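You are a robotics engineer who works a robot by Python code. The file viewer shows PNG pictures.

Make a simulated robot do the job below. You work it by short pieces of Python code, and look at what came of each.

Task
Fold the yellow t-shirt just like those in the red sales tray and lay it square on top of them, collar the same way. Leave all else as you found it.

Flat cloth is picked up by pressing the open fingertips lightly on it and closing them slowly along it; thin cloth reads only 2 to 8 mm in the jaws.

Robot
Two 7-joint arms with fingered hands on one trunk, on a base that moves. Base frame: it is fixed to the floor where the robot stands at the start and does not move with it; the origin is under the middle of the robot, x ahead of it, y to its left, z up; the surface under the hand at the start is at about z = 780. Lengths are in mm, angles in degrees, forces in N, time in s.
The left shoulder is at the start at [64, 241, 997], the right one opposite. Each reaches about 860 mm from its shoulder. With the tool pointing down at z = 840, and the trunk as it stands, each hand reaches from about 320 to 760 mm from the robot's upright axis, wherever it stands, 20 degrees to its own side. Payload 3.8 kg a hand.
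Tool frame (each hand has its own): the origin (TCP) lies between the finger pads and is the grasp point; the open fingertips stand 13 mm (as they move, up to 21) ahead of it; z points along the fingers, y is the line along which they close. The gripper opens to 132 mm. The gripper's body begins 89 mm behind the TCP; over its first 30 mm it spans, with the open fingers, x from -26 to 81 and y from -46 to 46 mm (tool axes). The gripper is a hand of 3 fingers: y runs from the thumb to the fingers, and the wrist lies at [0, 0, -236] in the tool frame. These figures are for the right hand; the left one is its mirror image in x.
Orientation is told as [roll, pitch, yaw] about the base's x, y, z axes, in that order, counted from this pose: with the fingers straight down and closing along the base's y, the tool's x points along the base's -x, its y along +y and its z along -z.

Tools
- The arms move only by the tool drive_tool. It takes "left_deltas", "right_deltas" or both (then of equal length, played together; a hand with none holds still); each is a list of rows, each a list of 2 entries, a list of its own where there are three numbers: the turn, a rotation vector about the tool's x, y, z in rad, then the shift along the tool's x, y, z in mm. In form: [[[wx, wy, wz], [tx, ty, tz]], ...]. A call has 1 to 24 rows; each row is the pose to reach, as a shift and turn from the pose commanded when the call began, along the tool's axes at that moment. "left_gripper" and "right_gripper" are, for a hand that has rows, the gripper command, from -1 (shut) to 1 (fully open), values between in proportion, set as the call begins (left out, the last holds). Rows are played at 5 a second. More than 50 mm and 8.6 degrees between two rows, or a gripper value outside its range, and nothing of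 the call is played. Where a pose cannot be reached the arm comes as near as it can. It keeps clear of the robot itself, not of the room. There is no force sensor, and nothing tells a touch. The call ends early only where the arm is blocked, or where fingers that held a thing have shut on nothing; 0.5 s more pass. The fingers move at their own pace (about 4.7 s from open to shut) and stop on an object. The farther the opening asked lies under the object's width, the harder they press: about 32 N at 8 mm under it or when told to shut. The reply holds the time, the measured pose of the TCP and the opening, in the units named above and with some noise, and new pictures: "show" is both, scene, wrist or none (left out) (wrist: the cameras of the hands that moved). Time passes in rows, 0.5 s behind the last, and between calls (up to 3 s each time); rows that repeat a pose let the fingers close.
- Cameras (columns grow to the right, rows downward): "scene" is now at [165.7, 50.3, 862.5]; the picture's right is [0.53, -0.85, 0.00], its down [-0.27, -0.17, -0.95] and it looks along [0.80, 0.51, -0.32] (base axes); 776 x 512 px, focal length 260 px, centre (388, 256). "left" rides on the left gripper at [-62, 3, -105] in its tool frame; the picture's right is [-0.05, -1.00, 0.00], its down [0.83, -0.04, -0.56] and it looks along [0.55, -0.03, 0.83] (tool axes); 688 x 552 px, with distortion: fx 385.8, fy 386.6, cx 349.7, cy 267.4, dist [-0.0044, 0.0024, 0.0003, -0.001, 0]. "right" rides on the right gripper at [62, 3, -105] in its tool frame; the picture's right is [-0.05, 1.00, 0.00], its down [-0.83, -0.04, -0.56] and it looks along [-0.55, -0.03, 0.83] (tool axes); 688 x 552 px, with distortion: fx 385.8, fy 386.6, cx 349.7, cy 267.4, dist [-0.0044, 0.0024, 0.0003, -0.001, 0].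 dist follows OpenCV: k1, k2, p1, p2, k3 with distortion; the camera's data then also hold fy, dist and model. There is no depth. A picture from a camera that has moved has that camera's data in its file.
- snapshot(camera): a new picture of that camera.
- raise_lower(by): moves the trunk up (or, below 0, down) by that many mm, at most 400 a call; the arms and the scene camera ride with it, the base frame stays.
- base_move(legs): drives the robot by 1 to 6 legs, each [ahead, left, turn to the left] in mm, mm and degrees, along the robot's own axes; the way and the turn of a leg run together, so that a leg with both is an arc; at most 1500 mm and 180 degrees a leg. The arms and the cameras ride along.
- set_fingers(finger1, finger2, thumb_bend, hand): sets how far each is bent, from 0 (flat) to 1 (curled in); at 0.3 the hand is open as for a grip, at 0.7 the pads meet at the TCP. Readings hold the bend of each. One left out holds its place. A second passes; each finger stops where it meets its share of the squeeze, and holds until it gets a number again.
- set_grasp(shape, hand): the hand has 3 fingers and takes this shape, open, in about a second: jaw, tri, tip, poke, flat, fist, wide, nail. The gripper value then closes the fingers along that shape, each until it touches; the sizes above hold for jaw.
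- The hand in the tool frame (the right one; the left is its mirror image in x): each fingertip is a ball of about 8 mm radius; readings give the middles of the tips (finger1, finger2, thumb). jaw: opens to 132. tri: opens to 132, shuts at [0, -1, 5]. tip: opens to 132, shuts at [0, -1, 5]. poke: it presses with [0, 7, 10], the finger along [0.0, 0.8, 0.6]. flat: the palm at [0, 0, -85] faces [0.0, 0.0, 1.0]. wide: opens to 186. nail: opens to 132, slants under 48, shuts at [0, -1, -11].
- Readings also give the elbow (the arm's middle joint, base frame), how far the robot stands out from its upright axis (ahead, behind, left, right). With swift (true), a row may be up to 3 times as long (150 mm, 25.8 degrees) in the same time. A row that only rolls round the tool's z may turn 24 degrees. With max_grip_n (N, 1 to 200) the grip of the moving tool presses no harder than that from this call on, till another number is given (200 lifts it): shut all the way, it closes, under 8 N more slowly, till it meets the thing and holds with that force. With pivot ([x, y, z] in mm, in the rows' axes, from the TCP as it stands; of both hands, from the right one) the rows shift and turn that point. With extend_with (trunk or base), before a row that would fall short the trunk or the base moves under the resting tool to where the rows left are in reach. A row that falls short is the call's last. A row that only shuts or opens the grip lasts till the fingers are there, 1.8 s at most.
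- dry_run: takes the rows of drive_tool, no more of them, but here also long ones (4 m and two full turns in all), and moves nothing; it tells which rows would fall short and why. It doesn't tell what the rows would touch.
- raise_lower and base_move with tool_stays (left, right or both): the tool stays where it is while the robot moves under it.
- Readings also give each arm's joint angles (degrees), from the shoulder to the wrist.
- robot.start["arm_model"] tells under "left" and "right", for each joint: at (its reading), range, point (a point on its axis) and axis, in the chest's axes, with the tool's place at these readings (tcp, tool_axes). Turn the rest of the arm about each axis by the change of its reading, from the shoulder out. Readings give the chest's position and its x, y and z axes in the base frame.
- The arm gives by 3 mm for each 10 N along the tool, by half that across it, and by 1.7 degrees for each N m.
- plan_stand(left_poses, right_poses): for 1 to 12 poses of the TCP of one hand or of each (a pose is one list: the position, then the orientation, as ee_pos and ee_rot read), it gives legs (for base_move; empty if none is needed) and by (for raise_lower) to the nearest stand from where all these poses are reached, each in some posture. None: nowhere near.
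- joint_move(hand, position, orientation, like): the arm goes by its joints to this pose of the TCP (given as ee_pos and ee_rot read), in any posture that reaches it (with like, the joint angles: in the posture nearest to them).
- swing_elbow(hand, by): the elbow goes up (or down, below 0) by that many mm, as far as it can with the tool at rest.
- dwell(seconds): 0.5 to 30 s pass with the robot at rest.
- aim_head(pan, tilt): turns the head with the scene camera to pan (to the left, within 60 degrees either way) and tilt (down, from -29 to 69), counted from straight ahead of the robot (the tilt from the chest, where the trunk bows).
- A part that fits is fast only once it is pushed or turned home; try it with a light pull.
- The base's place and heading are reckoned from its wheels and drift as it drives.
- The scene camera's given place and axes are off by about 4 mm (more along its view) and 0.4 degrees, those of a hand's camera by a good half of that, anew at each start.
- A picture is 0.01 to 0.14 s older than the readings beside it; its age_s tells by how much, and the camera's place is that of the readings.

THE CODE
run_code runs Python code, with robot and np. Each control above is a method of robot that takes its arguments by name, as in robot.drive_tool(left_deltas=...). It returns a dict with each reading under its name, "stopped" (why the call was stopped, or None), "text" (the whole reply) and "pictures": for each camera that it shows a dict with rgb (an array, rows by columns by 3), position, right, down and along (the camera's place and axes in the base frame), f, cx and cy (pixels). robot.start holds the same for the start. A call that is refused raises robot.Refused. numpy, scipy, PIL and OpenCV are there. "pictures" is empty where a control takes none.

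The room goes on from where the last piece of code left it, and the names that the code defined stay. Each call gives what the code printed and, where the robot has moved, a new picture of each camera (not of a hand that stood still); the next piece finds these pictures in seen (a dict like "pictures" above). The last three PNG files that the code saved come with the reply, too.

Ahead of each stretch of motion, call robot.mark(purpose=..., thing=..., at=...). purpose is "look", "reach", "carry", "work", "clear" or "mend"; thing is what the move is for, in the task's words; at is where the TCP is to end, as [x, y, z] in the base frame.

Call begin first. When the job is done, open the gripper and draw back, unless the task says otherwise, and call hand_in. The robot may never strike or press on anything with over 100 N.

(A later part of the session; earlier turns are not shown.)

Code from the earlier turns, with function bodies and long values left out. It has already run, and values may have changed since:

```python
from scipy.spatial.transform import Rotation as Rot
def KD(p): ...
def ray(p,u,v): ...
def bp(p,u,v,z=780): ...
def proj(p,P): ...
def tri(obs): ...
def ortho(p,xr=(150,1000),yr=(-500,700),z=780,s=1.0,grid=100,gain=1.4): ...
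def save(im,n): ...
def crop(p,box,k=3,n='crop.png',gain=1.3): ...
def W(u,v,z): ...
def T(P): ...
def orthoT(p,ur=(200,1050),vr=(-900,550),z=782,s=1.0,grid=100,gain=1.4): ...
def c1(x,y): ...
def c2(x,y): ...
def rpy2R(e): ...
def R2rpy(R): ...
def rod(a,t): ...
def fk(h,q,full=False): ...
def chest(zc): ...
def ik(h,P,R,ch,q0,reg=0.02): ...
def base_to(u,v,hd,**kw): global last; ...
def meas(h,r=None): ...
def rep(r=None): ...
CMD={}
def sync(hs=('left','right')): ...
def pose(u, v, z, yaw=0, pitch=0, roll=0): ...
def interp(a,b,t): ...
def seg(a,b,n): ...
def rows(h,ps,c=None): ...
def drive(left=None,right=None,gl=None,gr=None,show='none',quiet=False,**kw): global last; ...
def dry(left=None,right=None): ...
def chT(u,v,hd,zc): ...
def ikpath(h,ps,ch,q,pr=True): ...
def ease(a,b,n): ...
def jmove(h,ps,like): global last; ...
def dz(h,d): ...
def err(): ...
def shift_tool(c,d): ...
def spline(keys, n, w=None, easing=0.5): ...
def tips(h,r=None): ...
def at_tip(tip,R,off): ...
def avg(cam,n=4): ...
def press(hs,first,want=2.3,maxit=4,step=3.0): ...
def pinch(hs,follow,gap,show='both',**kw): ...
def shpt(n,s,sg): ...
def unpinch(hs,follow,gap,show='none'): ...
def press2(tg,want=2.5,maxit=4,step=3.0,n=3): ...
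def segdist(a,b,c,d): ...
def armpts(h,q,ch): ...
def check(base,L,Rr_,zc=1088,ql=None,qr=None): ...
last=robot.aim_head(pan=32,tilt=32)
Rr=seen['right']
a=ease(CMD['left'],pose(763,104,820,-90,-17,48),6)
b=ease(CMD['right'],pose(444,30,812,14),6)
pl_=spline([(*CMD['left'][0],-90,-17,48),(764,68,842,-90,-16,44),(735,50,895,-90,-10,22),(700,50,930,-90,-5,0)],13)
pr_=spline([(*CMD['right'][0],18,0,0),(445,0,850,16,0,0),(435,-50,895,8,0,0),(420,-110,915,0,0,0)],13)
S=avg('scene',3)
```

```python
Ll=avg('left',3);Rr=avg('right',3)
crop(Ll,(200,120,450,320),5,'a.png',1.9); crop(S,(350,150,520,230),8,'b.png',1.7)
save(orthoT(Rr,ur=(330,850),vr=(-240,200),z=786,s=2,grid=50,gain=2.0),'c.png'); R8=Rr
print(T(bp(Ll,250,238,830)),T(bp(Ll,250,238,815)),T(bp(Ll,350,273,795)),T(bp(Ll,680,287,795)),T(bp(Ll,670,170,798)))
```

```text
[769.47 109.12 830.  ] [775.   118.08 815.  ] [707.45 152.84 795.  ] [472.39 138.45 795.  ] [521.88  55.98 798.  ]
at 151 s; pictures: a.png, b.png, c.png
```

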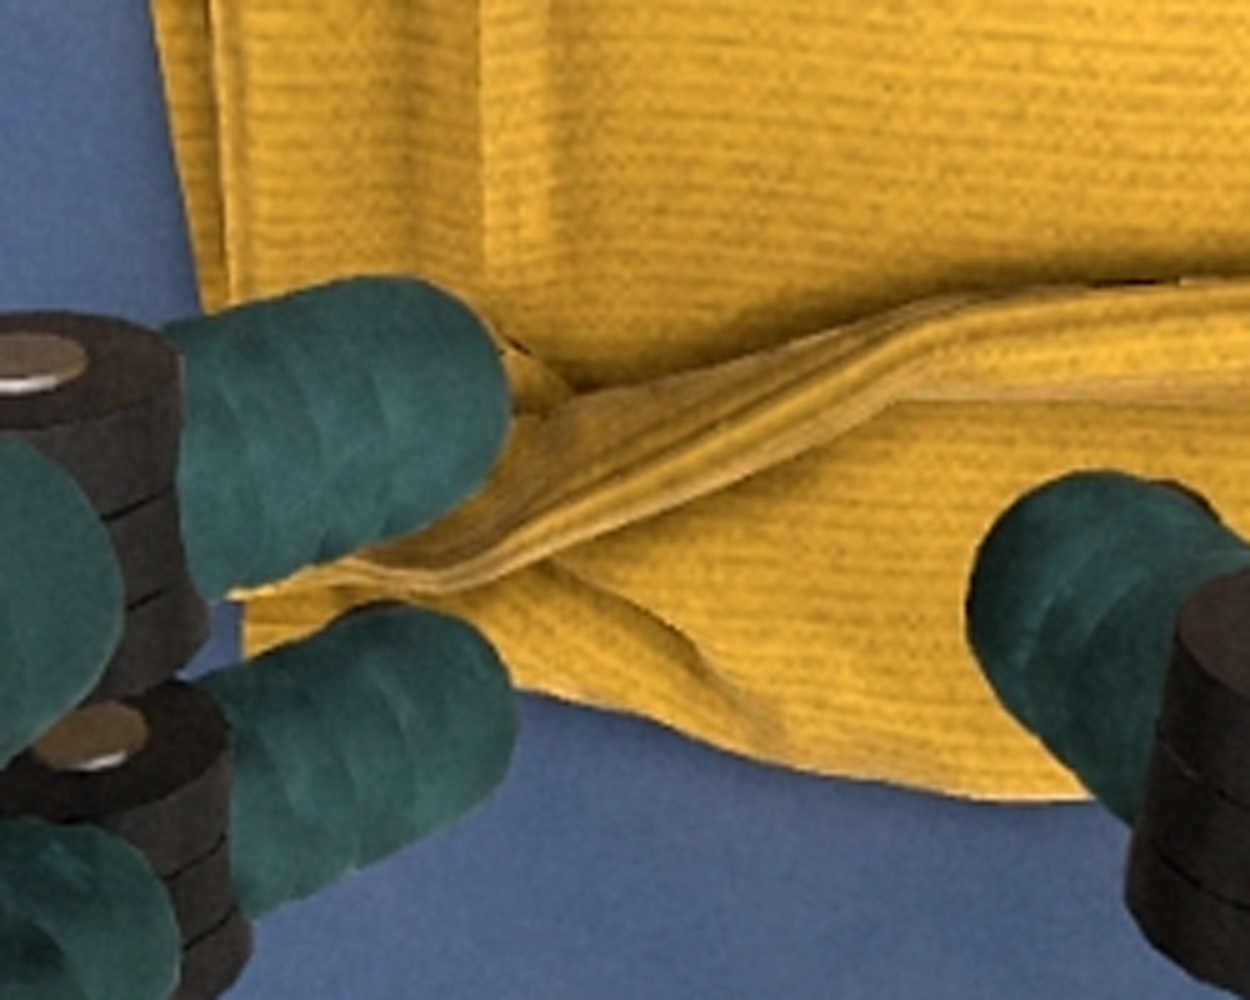

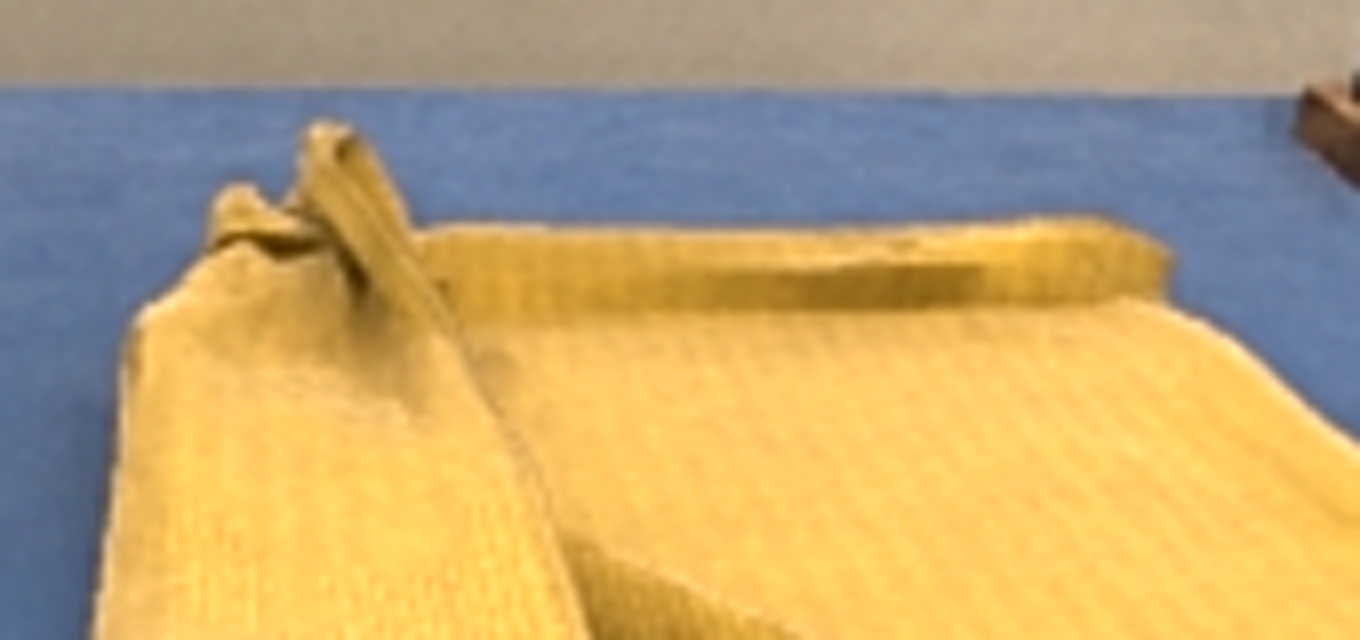

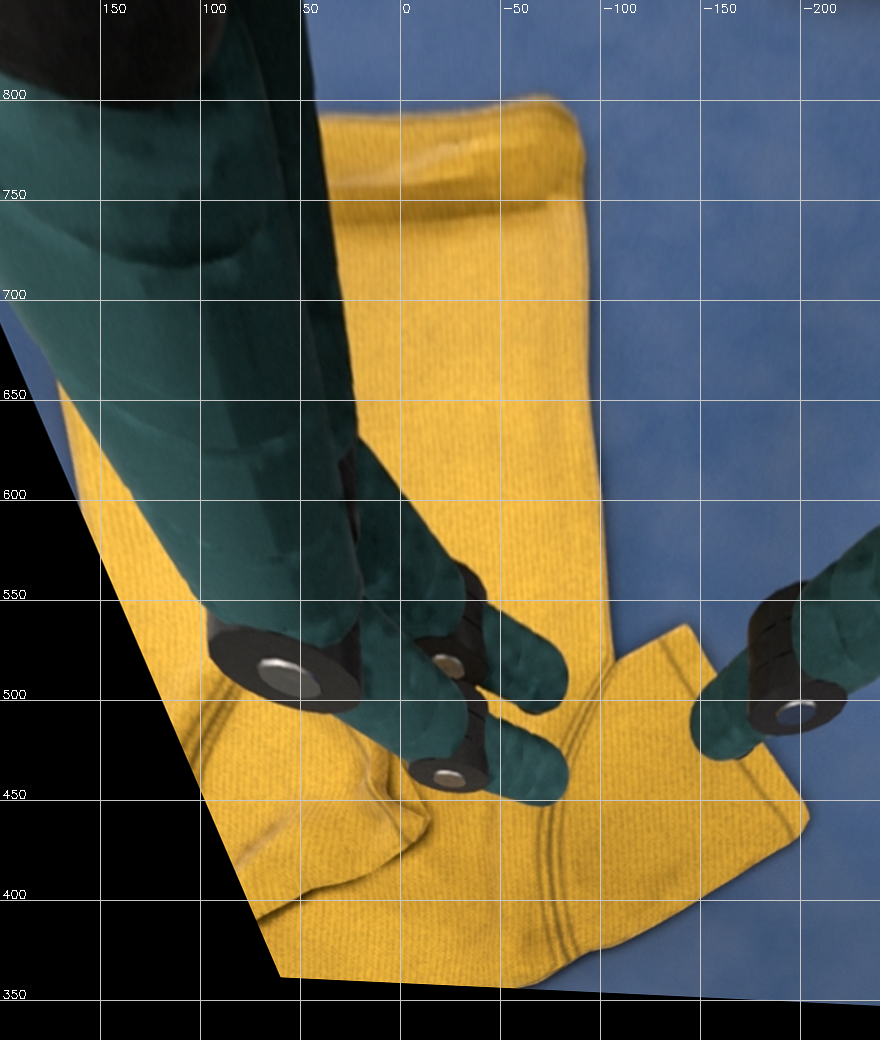

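```python
robot.mark(purpose="work",thing="lay down the left flap's corner of the yellow t-shirt",at=W(760,65,817).tolist())
pl_=spline([(*CMD['left'][0],-90,-5),(740,122,890,-145,-6),(757,142,836,-178,-6),(759,105,822,-180,-6),(760,66,816,-180,-6),(745,45,860,-180,-4),(705,40,905,-180,0)],24,w=[0,8,13,15.5,18.5,21,24],easing=0)
print(max(np.degrees(Rot.from_matrix(a[1].T@b[1]).magnitude()) for a,b in zip([CMD['left']]+pl_,pl_)))
dry(pl_)
```

```text
8.30186473614026
every row is in reach
left fingertips at the last pose, as now bent (base frame): [[629.0, 292.0, 900.0], [650.0, 303.0, 900.0], [621.0, 339.0, 901.0]]
at 151 s; pictures: scene
```

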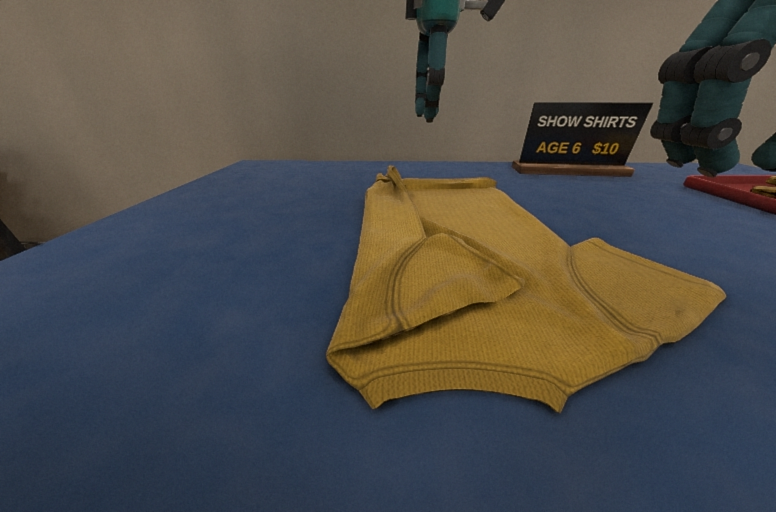

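```python
drive(left=pl_,quiet=True,show='both'); La=last['pictures']['left']; Sa=last['pictures']['scene']
crop(Sa,(350,150,520,230),8,'b.png',1.7)
save(orthoT(La,ur=(660,860),vr=(-140,220),z=795,s=3.5,grid=50,gain=1.8),'a.png')
```

```text
at 156 s; pictures: scene, left, b.png, a.png
```

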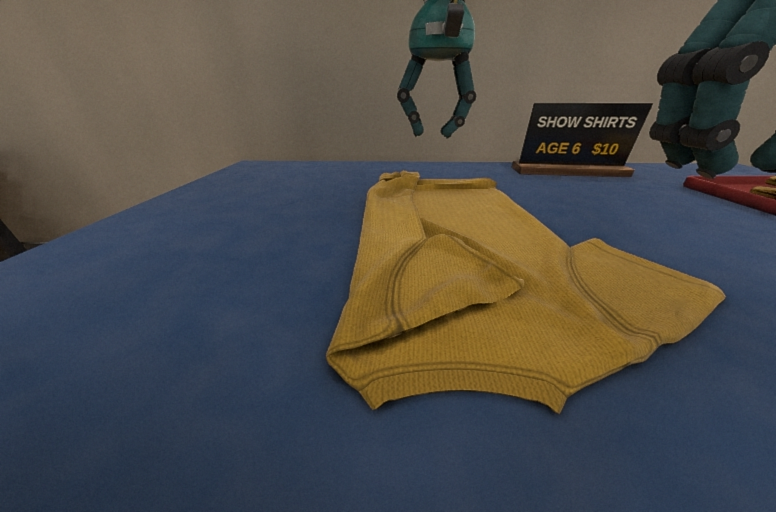

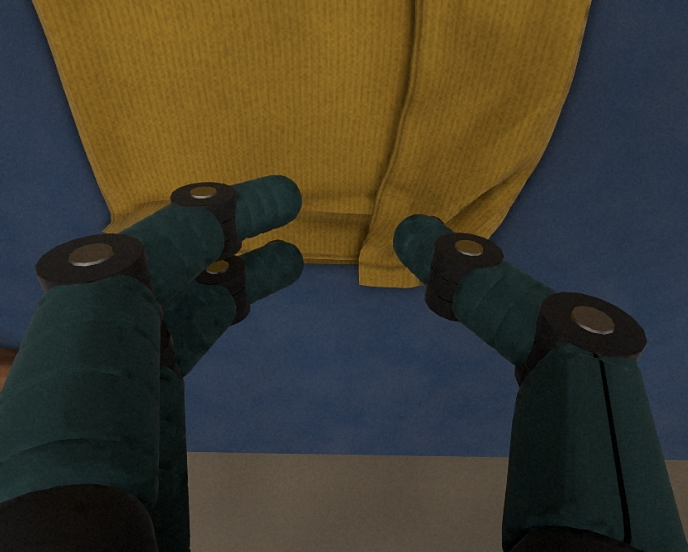

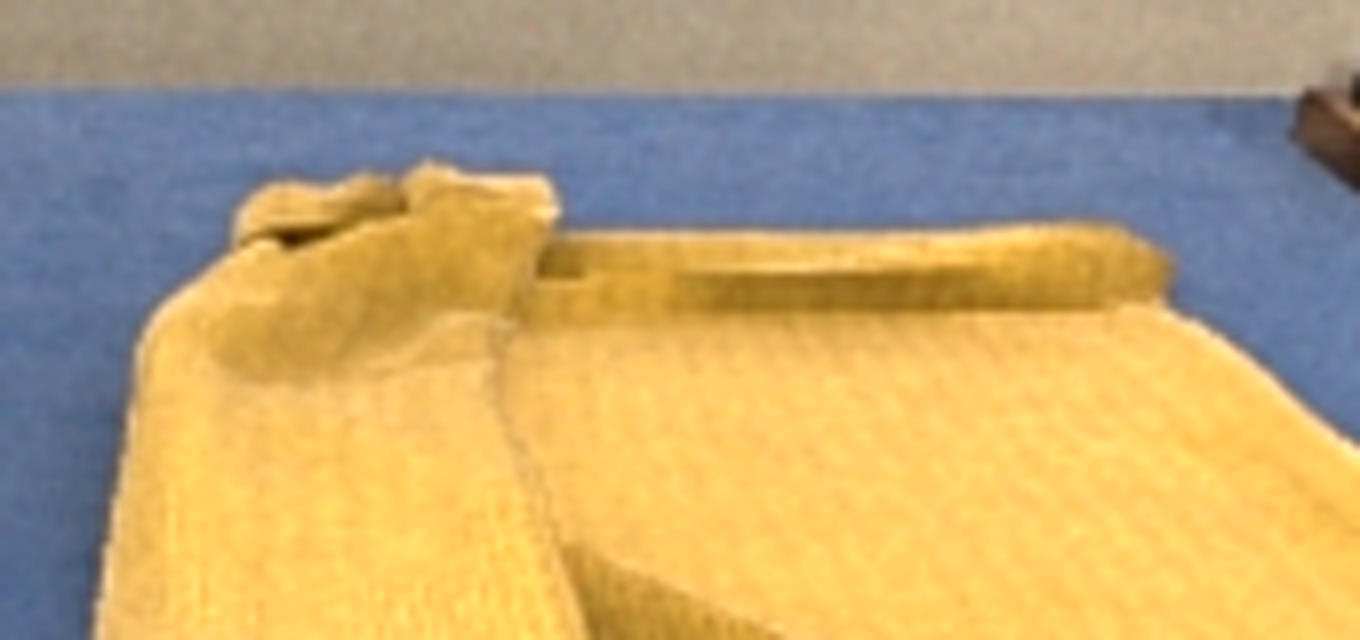

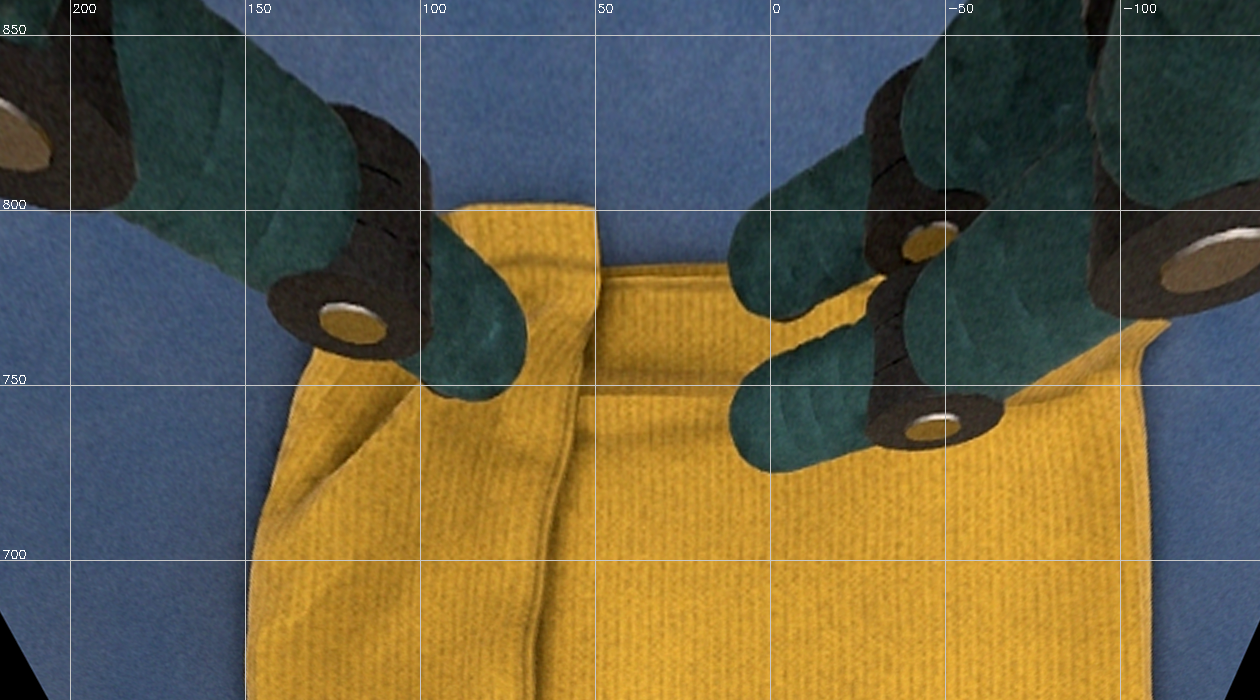

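```python
robot.mark(purpose="reach",thing="right hem corner and right cuff of the yellow t-shirt",at=W(458,-172,797).tolist())
base_to(68,68,-44,tool_stays='both'); rep(); sync()
last=robot.aim_head(pan=48,tilt=32); S=last['pictures']['scene']
save(orthoT(S,ur=(270,850),vr=(-240,260),z=781,s=2,grid=50,gain=1.6),'a.png')
drive(left=ease(CMD['left'],pose(755,-88,848,-180),8),right=ease(CMD['right'],pose(458,-172,842,29),8),show='wrist')
Ll=last['pictures']['left'];Rr=last['pictures']['right']
save(np.hstack([orthoT(Ll,ur=(660,860),vr=(-160,20),z=792,s=3.5,grid=25,gain=1.8),orthoT(Rr,ur=(380,580),vr=(-240,-60),z=785,s=3.5,grid=25,gain=1.9)]),'b.png')
```

```text
base [72.89 63.06] -43.9 None t 158.8
left [707.   44.5 905. ] [   0.3    0.1 -179.9] gap 28.4 q [87.7, 98.6, -60.1, 102.1, 100.9, -86.9, -19.1] elb [ 581.  317. 1151.]
right [ 422.6 -107.4  915.1] [0.  0.1 0.2] gap 29.2 q [118.6, 20.4, -68.3, 95.9, 93.7, -96.1, -32.7] elb [ 239. -341. 1118.]
t 158.8 stopped None chest [  98.   39. 1088.] head [32.0, 32.0]
left [754.8 -88.3 847.8] [   0.1    0.  -179.9] gap 28.4 q [93.2, 70.5, -62.4, 73.9, 89.4, -89.7, -21.4] elb [ 618.  178. 1086.]
right [ 458.2 -171.8  841.8] [ 0.   0.  28.8] gap 29.2 q [111.0, 22.5, -73.0, 87.5, 86.3, -90.9, -74.2] elb [ 225. -360. 1075.]
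t 161.9 stopped None chest [  98.   38. 1088.] head [45.8, 32.0]
at 162 s; pictures: scene, right, left, a.png, b.png
```

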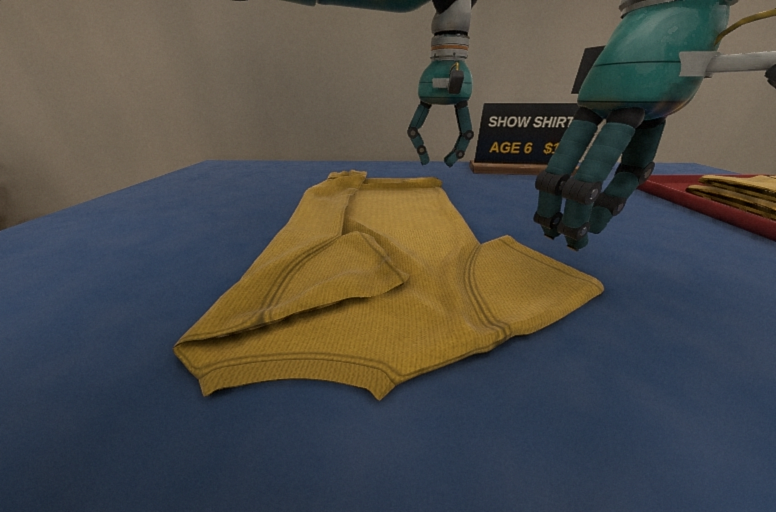

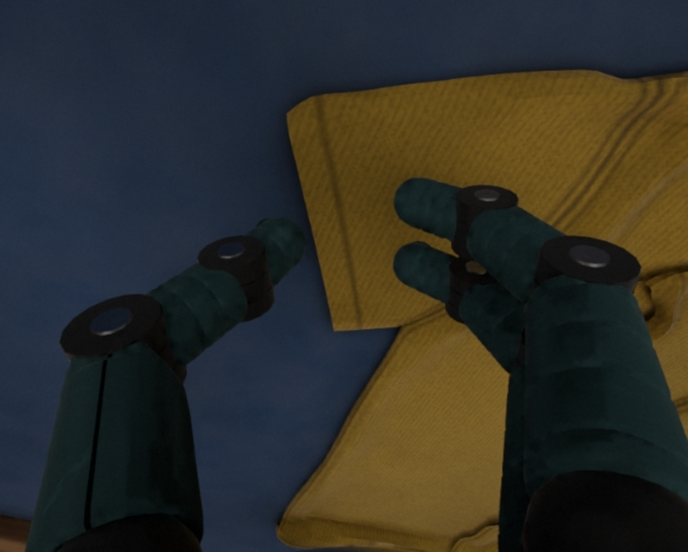

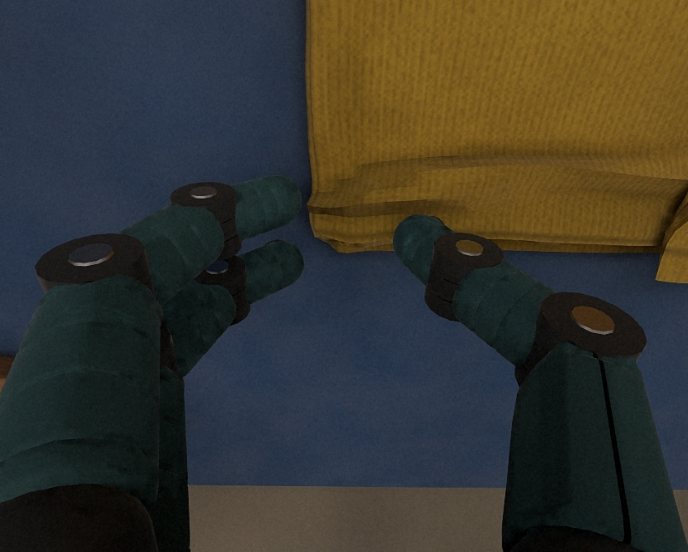

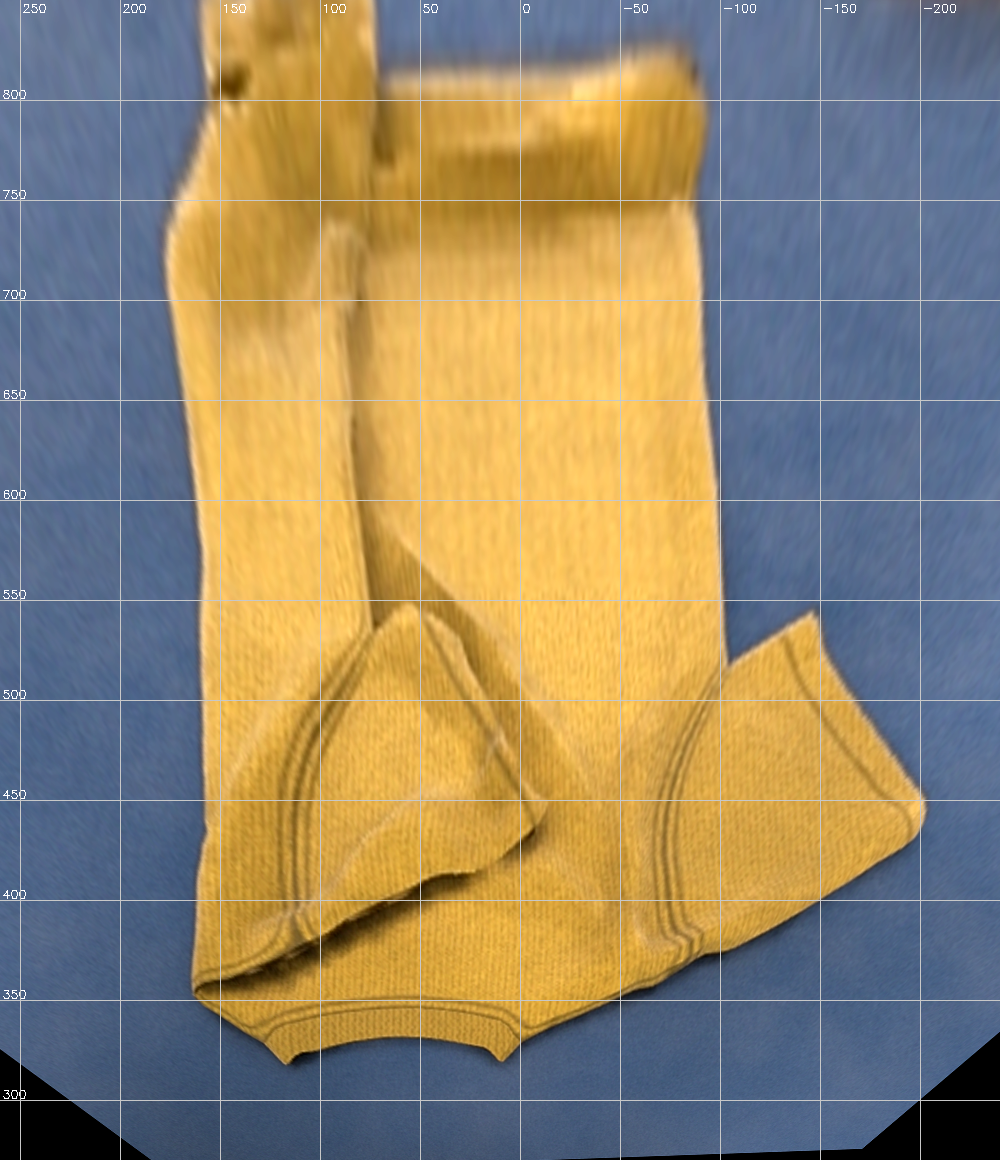

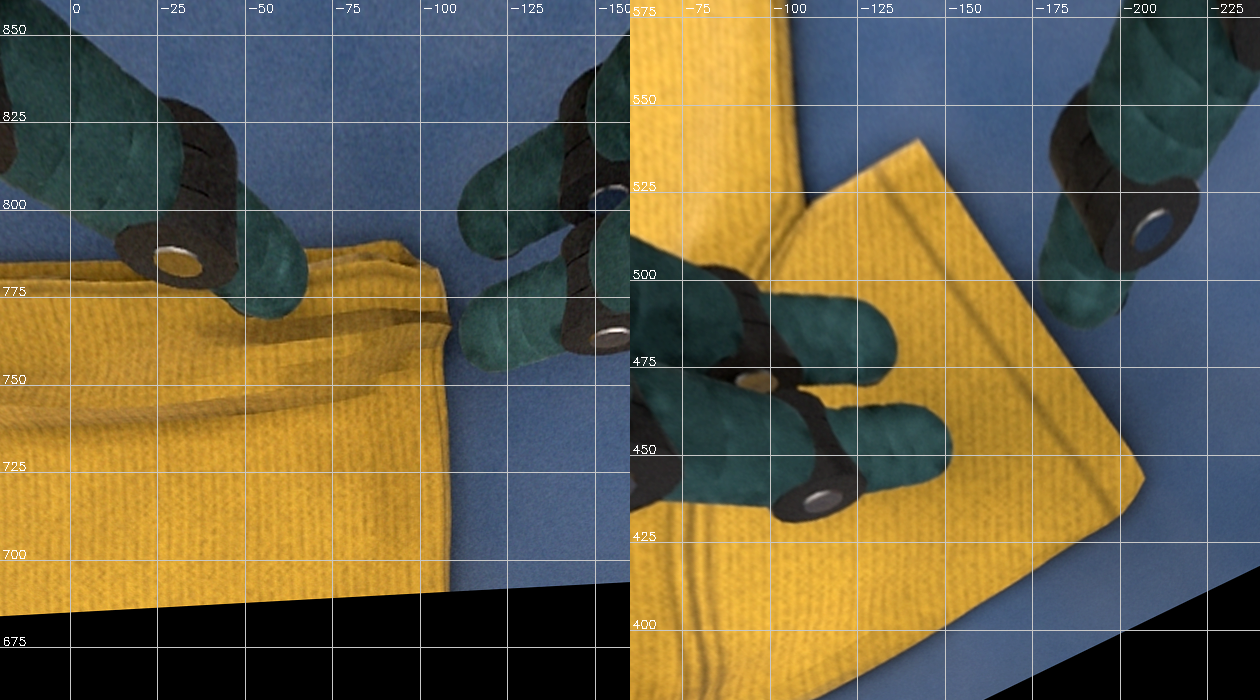

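```python
drive(left=ease(CMD['left'],pose(756,-84,817,-180),4),right=ease(CMD['right'],pose(453,-171,810,34),4),quiet=True); err()
press2({'left':pose(756,-84,801,-180),'right':pose(453,-171,794.5,34)})
pinch(('left','right'),{'left':-12,'right':12},29,show='wrist')
La=last['pictures']['left'];Ra=last['pictures']['right']
save(np.hstack([crop(La,(200,100,500,400),2.2,'a.png',1.8),crop(Ra,(200,100,500,400),2.2,'a.png',2)]),'a.png')
robot.mark(purpose="work",thing="fold the right side of the yellow t-shirt in",at=W(453,88,812).tolist())
l0=CMD['left'][0].copy(); r0=CMD['right'][0].copy(); print(l0,r0)
drive(left=ease(CMD['left'],pose(l0[0],l0[1]+5,820,-180,0,-5),6),right=ease(CMD['right'],pose(r0[0],r0[1]+12,845,26),6),quiet=True); err()
```

```text
left z 816.5 dev [-0.3 -0.2 -0.5] rot [-0.2 -0.   0.1] gap 28.4 [[-12.7, 22.9, 4.3], [13.0, 22.4, 4.9], [0.2, -22.7, 3.6]]
  right z 809.9 dev [ 0.4  0.1 -0.1] rot [ 0.   0.1 -0. ] gap 29.2 [[11.3, 22.4, 5.7], [-11.8, 21.6, 4.8], [-0.6, -23.1, 4.8]]
{'left': (802.3, 1.8), 'right': (796.3, 1.9)}
  left z 802.6 dev [-1.1  0.1  1.6] rot [-0.1 -0.1  0.1] gap 0.0 [[-11.8, 5.3, 5.0], [11.8, 5.1, 5.5], [0.1, -7.4, 3.3]]
  right z 797.2 dev [0.5 0.6 2.7] rot [ 0.1 -0.   0. ] gap 0.0 [[11.7, 5.9, 5.7], [-11.4, 4.5, 7.1], [0.2, -8.9, 5.4]]
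[756. -72. 801.] [ 446.29 -161.05  794.5 ]
  left z 820.5 dev [-0.4  0.2  0.5] rot [0.1 0.2 0.1] gap 0.0 [[-11.8, 5.3, 5.0], [11.8, 5.1, 5.5], [0.1, -7.4, 3.3]]
  right z 845.1 dev [ 0.1 -0.3  0.1] rot [ 0.  -0.1 -0.1] gap 0.0 [[12.4, 5.9, 5.5], [-12.3, 3.5, 4.6], [0.1, -7.2, 4.0]]
at 168 s; pictures: scene, right, left, a.png
```

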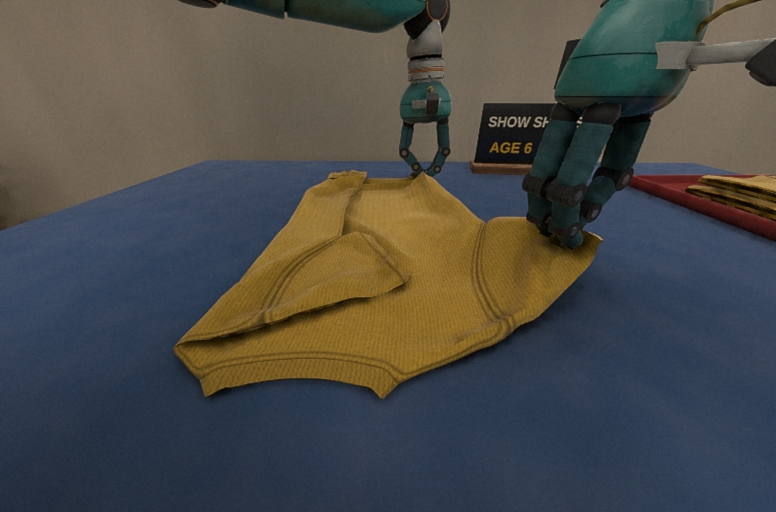

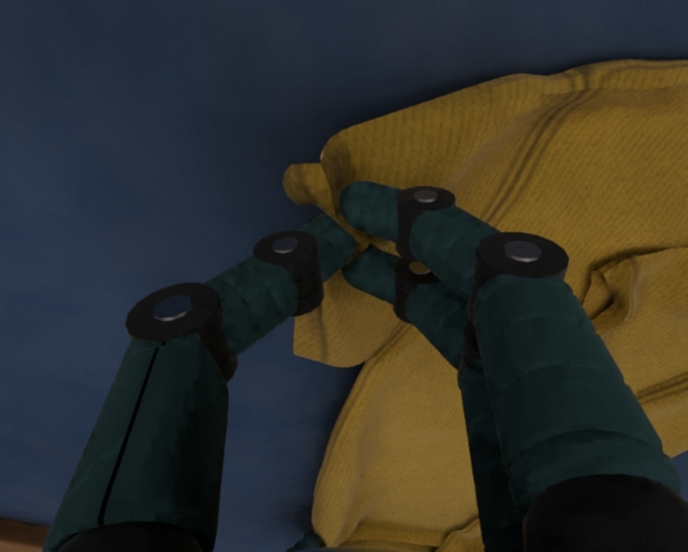

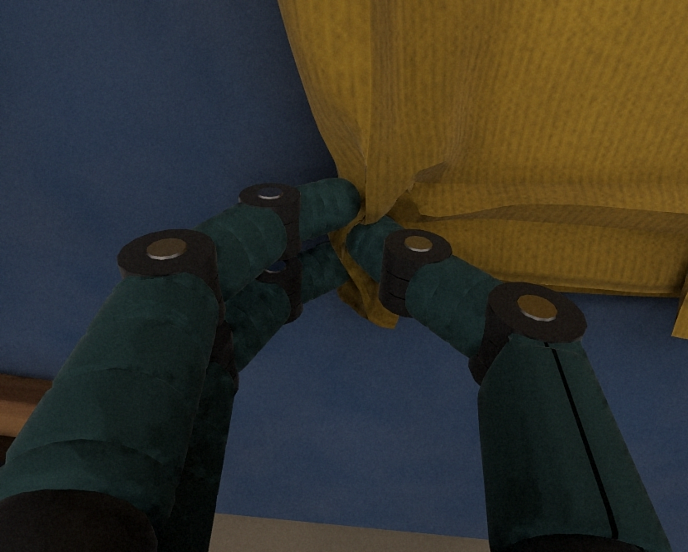

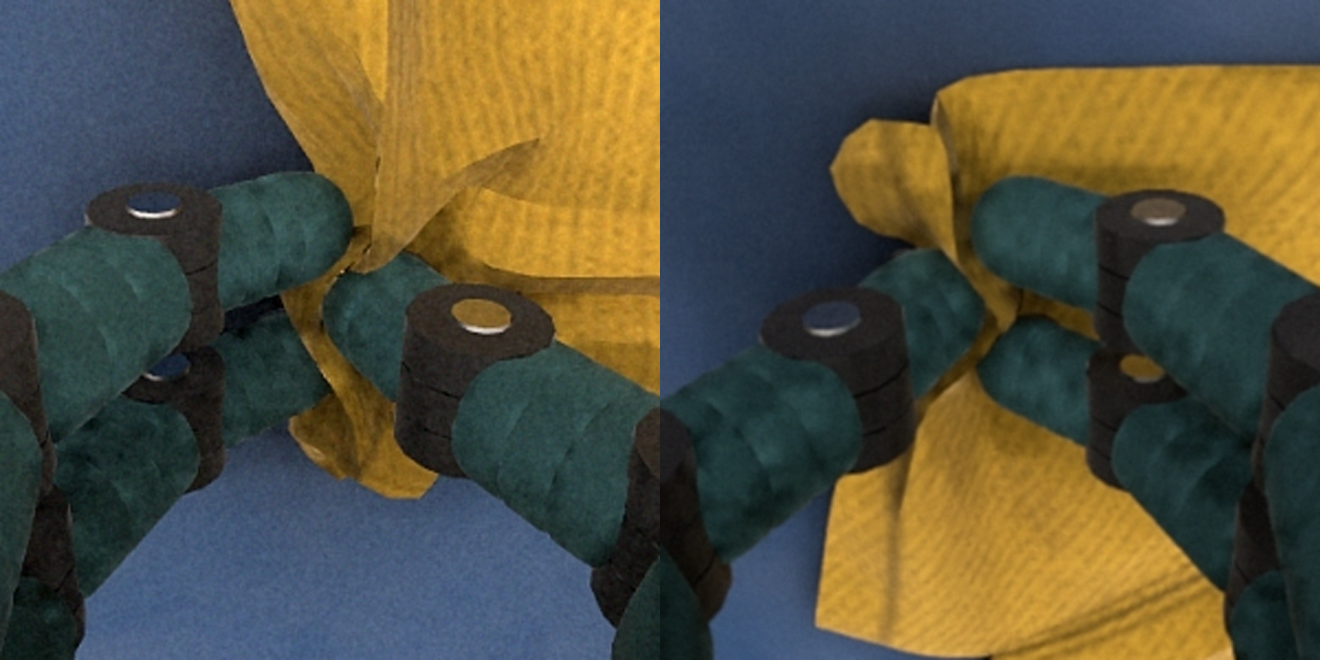

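```python
l0=CMD['left'][0].copy(); r0=CMD['right'][0].copy()
w=[0,1,2,3,3.8]
pl_=spline([(*l0,-180,0,-5),(756,-56,829,-180,-2,-16),(756,-40,834,-180,-4,-30),(756,-26,831,-180,-6,-42),(756,-18,825,-180,-6,-52)],18,w)
pr_=spline([(*r0,26,0,0),(444,-102,885,15,0,-3),(444,-36,902,0,0,-8),(444,22,884,-15,0,-13),(445,58,848,-26,0,-16)],18,w)
check((73,63,-44),pl_[5::4],pr_[5::4])
dry(pl_,pr_)
```

```text
(73, 63, -44) [(0, 0, 305, 84, 85), (0, 0, 238, 92, 78), (0, 0, 181, 94, 69), (0, 0, 158, 92, 61)]
every row is in reach
left fingertips at the last pose, as now bent (base frame): [[693.0, 273.0, 825.0], [715.0, 284.0, 826.0], [700.0, 287.0, 816.0]]
right fingertips at the last pose, as now bent (base frame): [[374.0, 235.0, 840.0], [398.0, 233.0, 844.0], [385.0, 223.0, 846.0]]
at 168 s; pictures: scene
```

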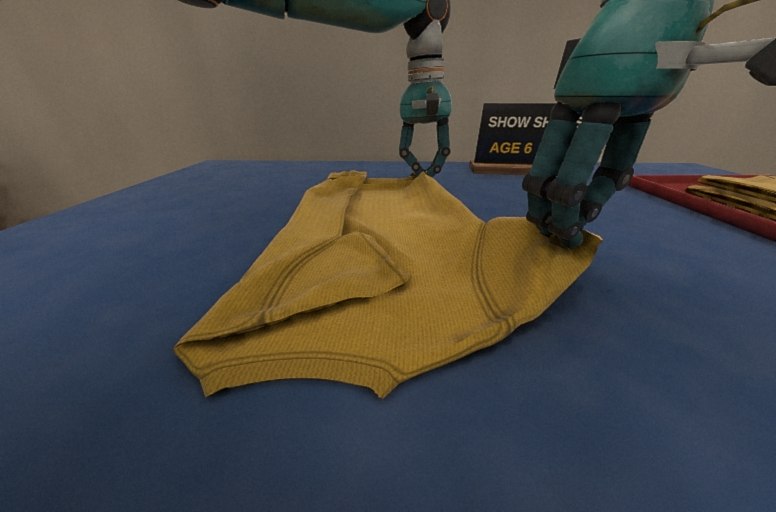

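```python
pl_=spline([(*l0,-180,0,-5),(756,-56,829,-180,-2,-16),(756,-40,835,-180,-4,-30),(756,-26,833,-180,-6,-41),(756,-18,828,-180,-6,-48)],18,w)
pr_=spline([(*r0,26,0,0),(444,-102,885,15,0,-2),(444,-36,902,0,0,-4),(444,22,884,-15,0,-7),(445,58,848,-26,0,-8)],18,w)
drive(left=pl_,right=pr_)
S=avg('scene',3)
save(orthoT(S,ur=(270,850),vr=(-200,260),z=784,s=2,grid=50,gain=1.6),'a.png')
crop(S,(320,140,480,260),8,'c.png',1.7)
```

```text
left [756.  -17.8 828.3] [  48.     4.1 -175.6] gap 0.0 q [42.3, 101.4, -42.3, 97.7, 145.9, -25.2, -68.9] elb [ 560.  362. 1120.]
right [444.9  58.4 848. ] [ -7.3  -3.5 -25.8] gap 0.0 q [124.5, -12.1, -74.9, 71.2, 86.8, -94.9, 1.2] elb [ 294. -166. 1094.]
t 172.4 stopped None chest [  98.   38. 1088.] head [45.8, 32.0]
at 172 s; pictures: scene, right, left, a.png, c.png
```

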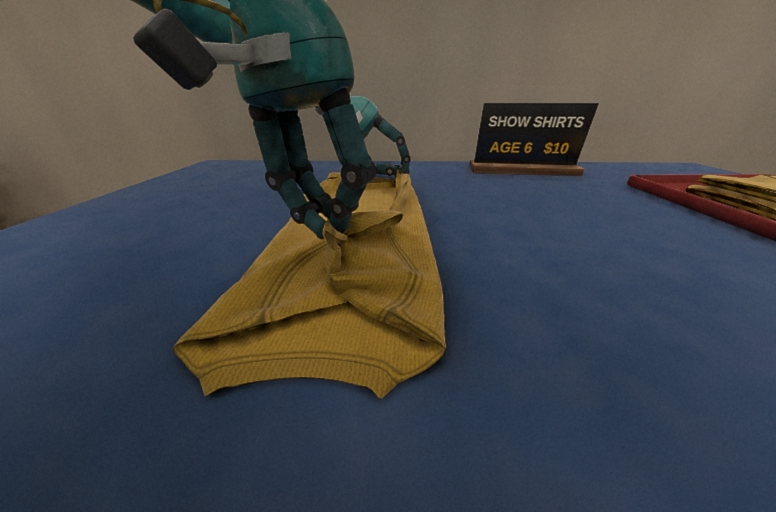

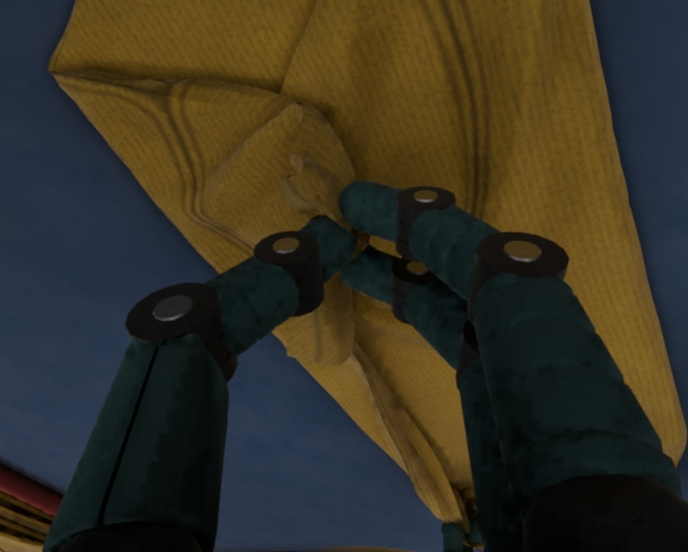

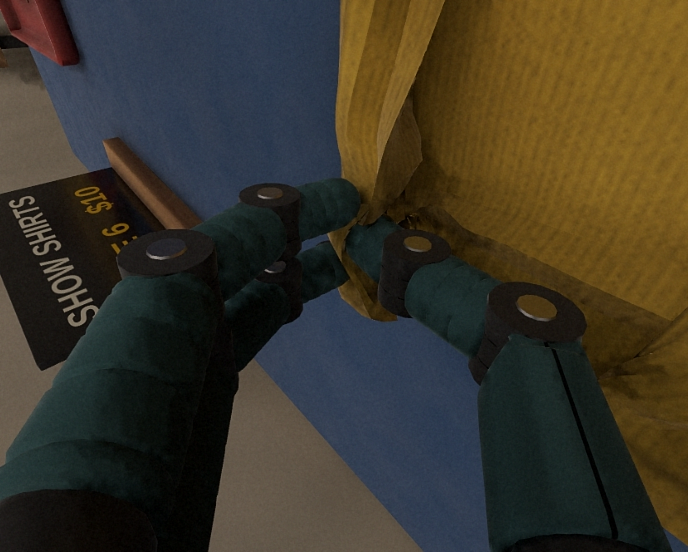

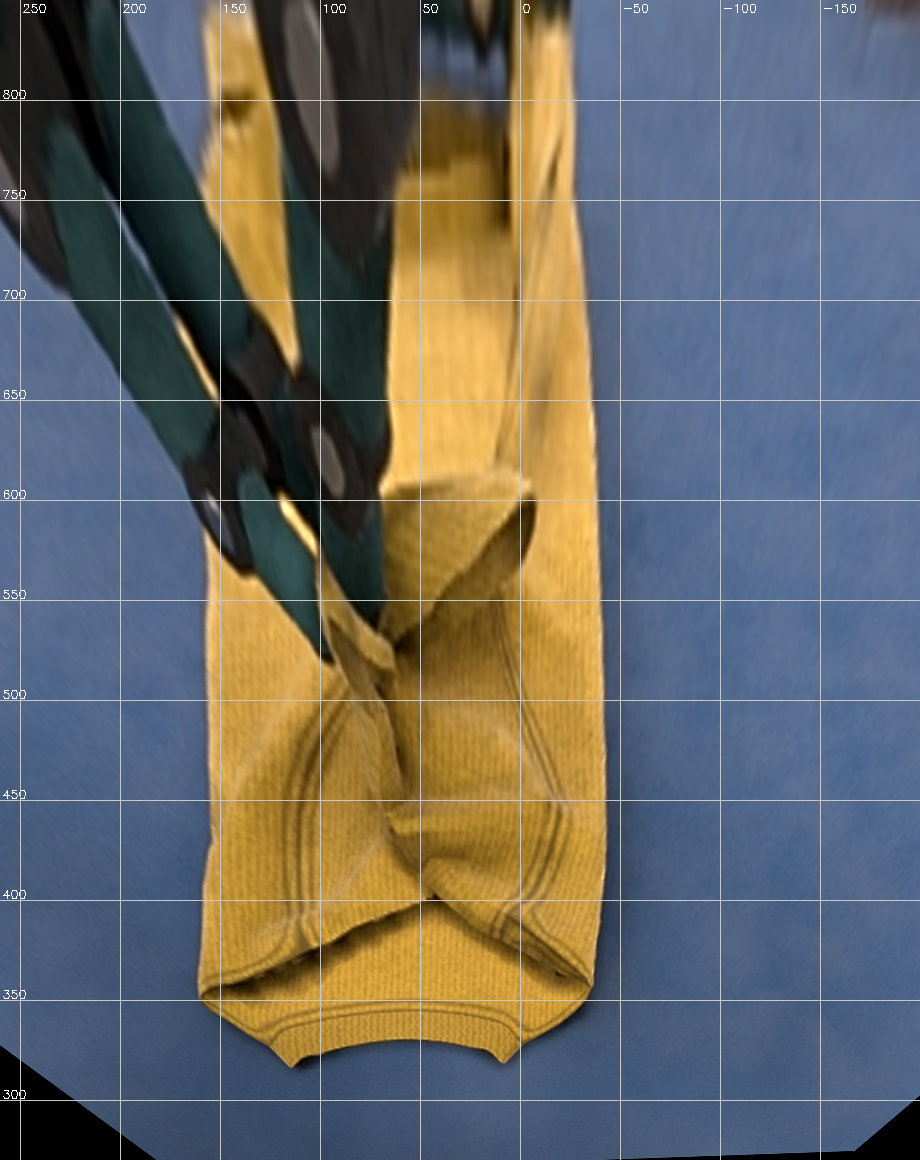

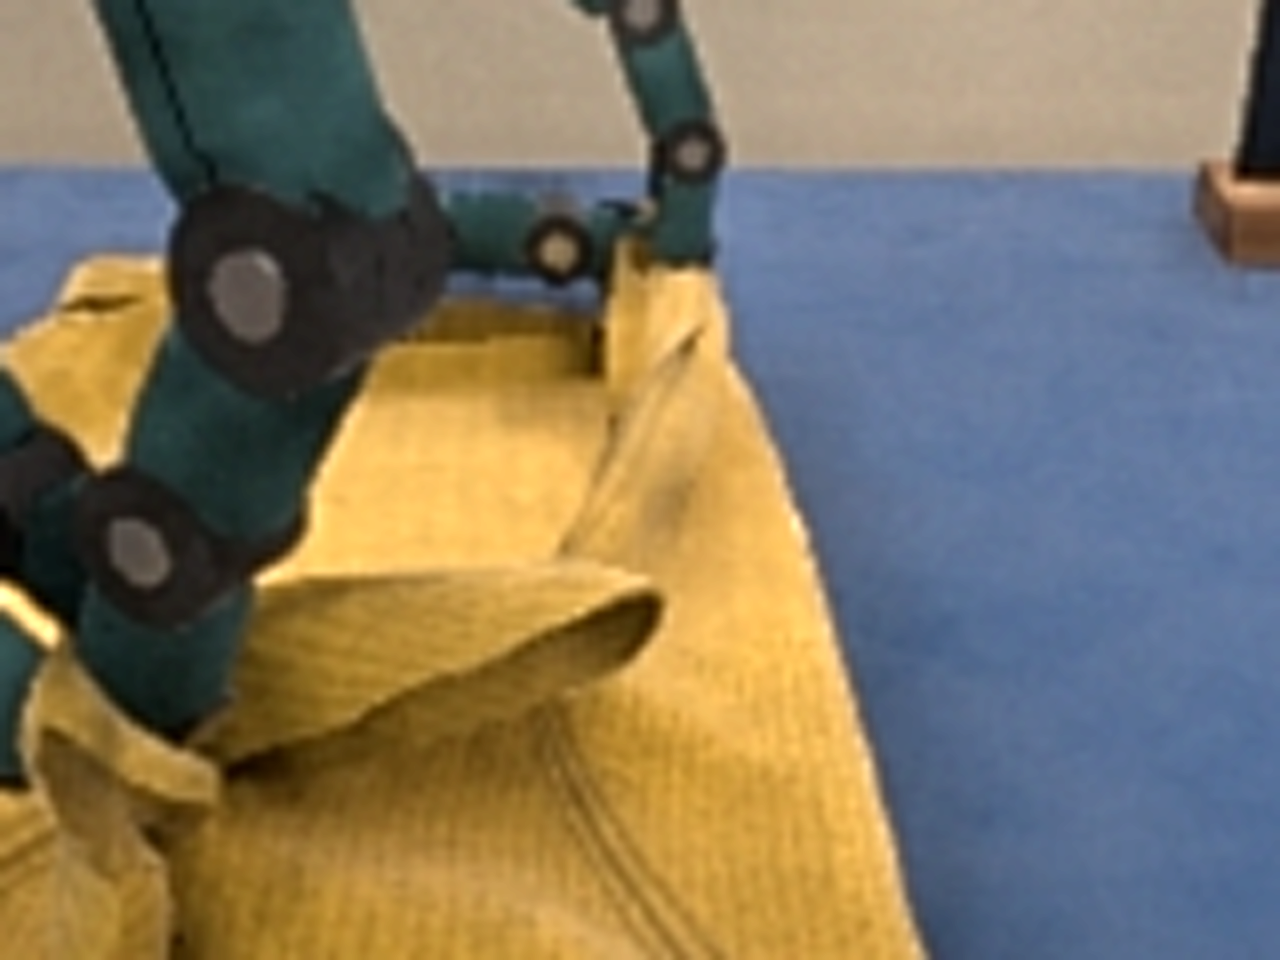

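```python
drive(left=seg(CMD['left'],pose(758,-15,823,-180,-6,-48),3),right=seg(CMD['right'],pose(445,68,840,-26,0,-8),3),quiet=True)
robot.mark(purpose="clear",thing="right flap of the yellow t-shirt",at=W(700,200,930).tolist())
drive(left=seg(CMD['left'],shift_tool(CMD['left'],[0,9,0]),4),gl=18,quiet=True)
pl_=spline([(*CMD['left'][0],-180,-6,-48),(758,-20,828,-180,-5,-20),(758,0,823,-180,-4,0),(758,40,818,-180,-4,8),(752,55,860,-180,-3,5),(725,130,915,-180,0,0),(690,215,935,-180,0,0)],22,w=[0,4,7.5,11,14,18,22],easing=0)
drive(left=pl_,quiet=True)
a=spline([(*CMD['right'][0],-26,0,-8),(446,80,830,-22,0,-22),(447,88,822,-18,0,-34)],6)
dry(right=a)
```

```text
right hand would fall short: row 4, 5, 6 (row 4: joint 2 at its end (1 is at the shoulder); short by 7.0 mm and 7.0 degrees; no clear posture reaches the last pose from here; it does with the base 0.0 mm ahead and 100.0 to the left; it does with the tool turned by [29.0, 4.0, 5.0] degrees about the base axes; with extend_with the robot looks for a place from which the rows are in reach)
right fingertips at the last pose, as now bent (base frame): [[364.0, 259.0, 813.0], [388.0, 262.0, 818.0], [376.0, 251.0, 822.0]]
at 180 s; pictures: scene, right, left
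```

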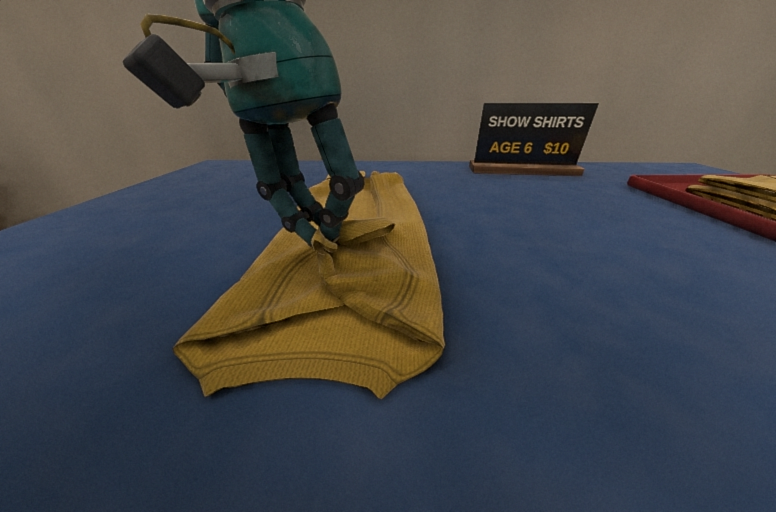

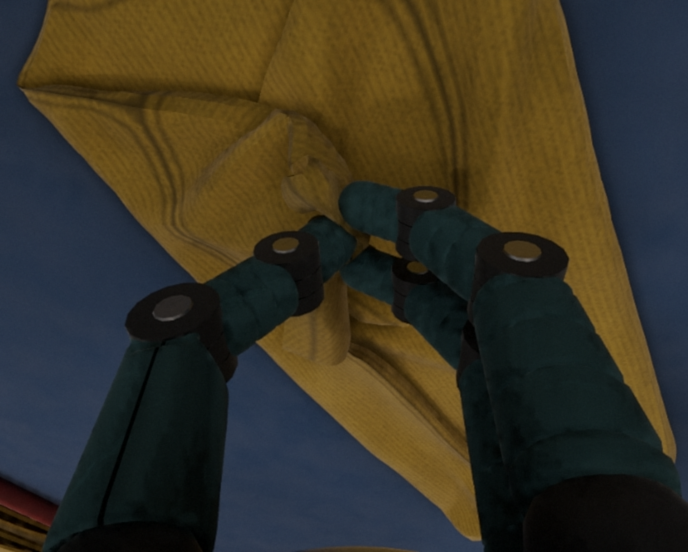

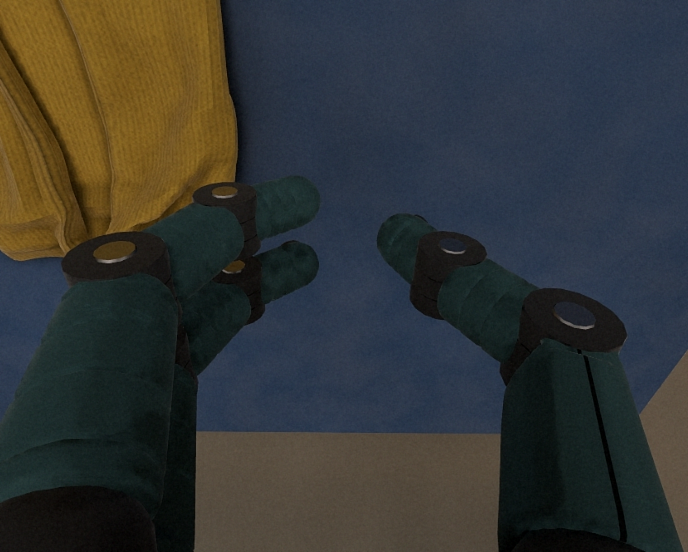

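```python
robot.mark(purpose="work",thing="lay the right sleeve of the yellow t-shirt flat",at=W(447,95,822).tolist())
base_to(75,65,0,tool_stays='both'); rep(); sync()
last=robot.aim_head(pan=0,tilt=34); S=last['pictures']['scene']
save(orthoT(S,ur=(270,850),vr=(-200,260),z=784,s=2,grid=50,gain=1.6),'a.png')
r0=CMD['right'][0].copy()
a=spline([(*r0,-26,0,-8),(r0[0]+1,r0[1]+14,834,-22,0,-30),(r0[0]+2,r0[1]+26,826,-18,0,-52)],9,easing=0.2)
check((75,65,0),[CMD['left']]*3,a[2::3]); dry(right=a)
```

```text
base [73.53 63.77] 0.3999999999999986 None t 186.1
left [689.3 216.3 935.2] [  0.   -0.1 180. ] gap 17.3 q [108.4, 46.7, -59.5, 68.6, 86.1, -102.7, -44.8] elb [ 463.  401. 1108.]
right [445.   69.  839.8] [ -7.3  -3.4 -25.6] gap 0.0 q [109.8, 33.8, -76.2, 112.3, 89.3, -95.8, 38.2] elb [ 480. -195. 1086.]
t 186.1 stopped None chest [ 110.   67. 1089.] head [45.8, 32.0]
(75, 65, 0) [(0, 0, 199, 61, 96), (0, 0, 169, 61, 79), (0, 0, 173, 61, 62)]
every row is in reach
right fingertips at the last pose, as now bent (base frame): [[363.0, 263.0, 816.0], [385.0, 267.0, 823.0], [373.0, 258.0, 829.0]]
at 188 s; pictures: scene, a.png
```

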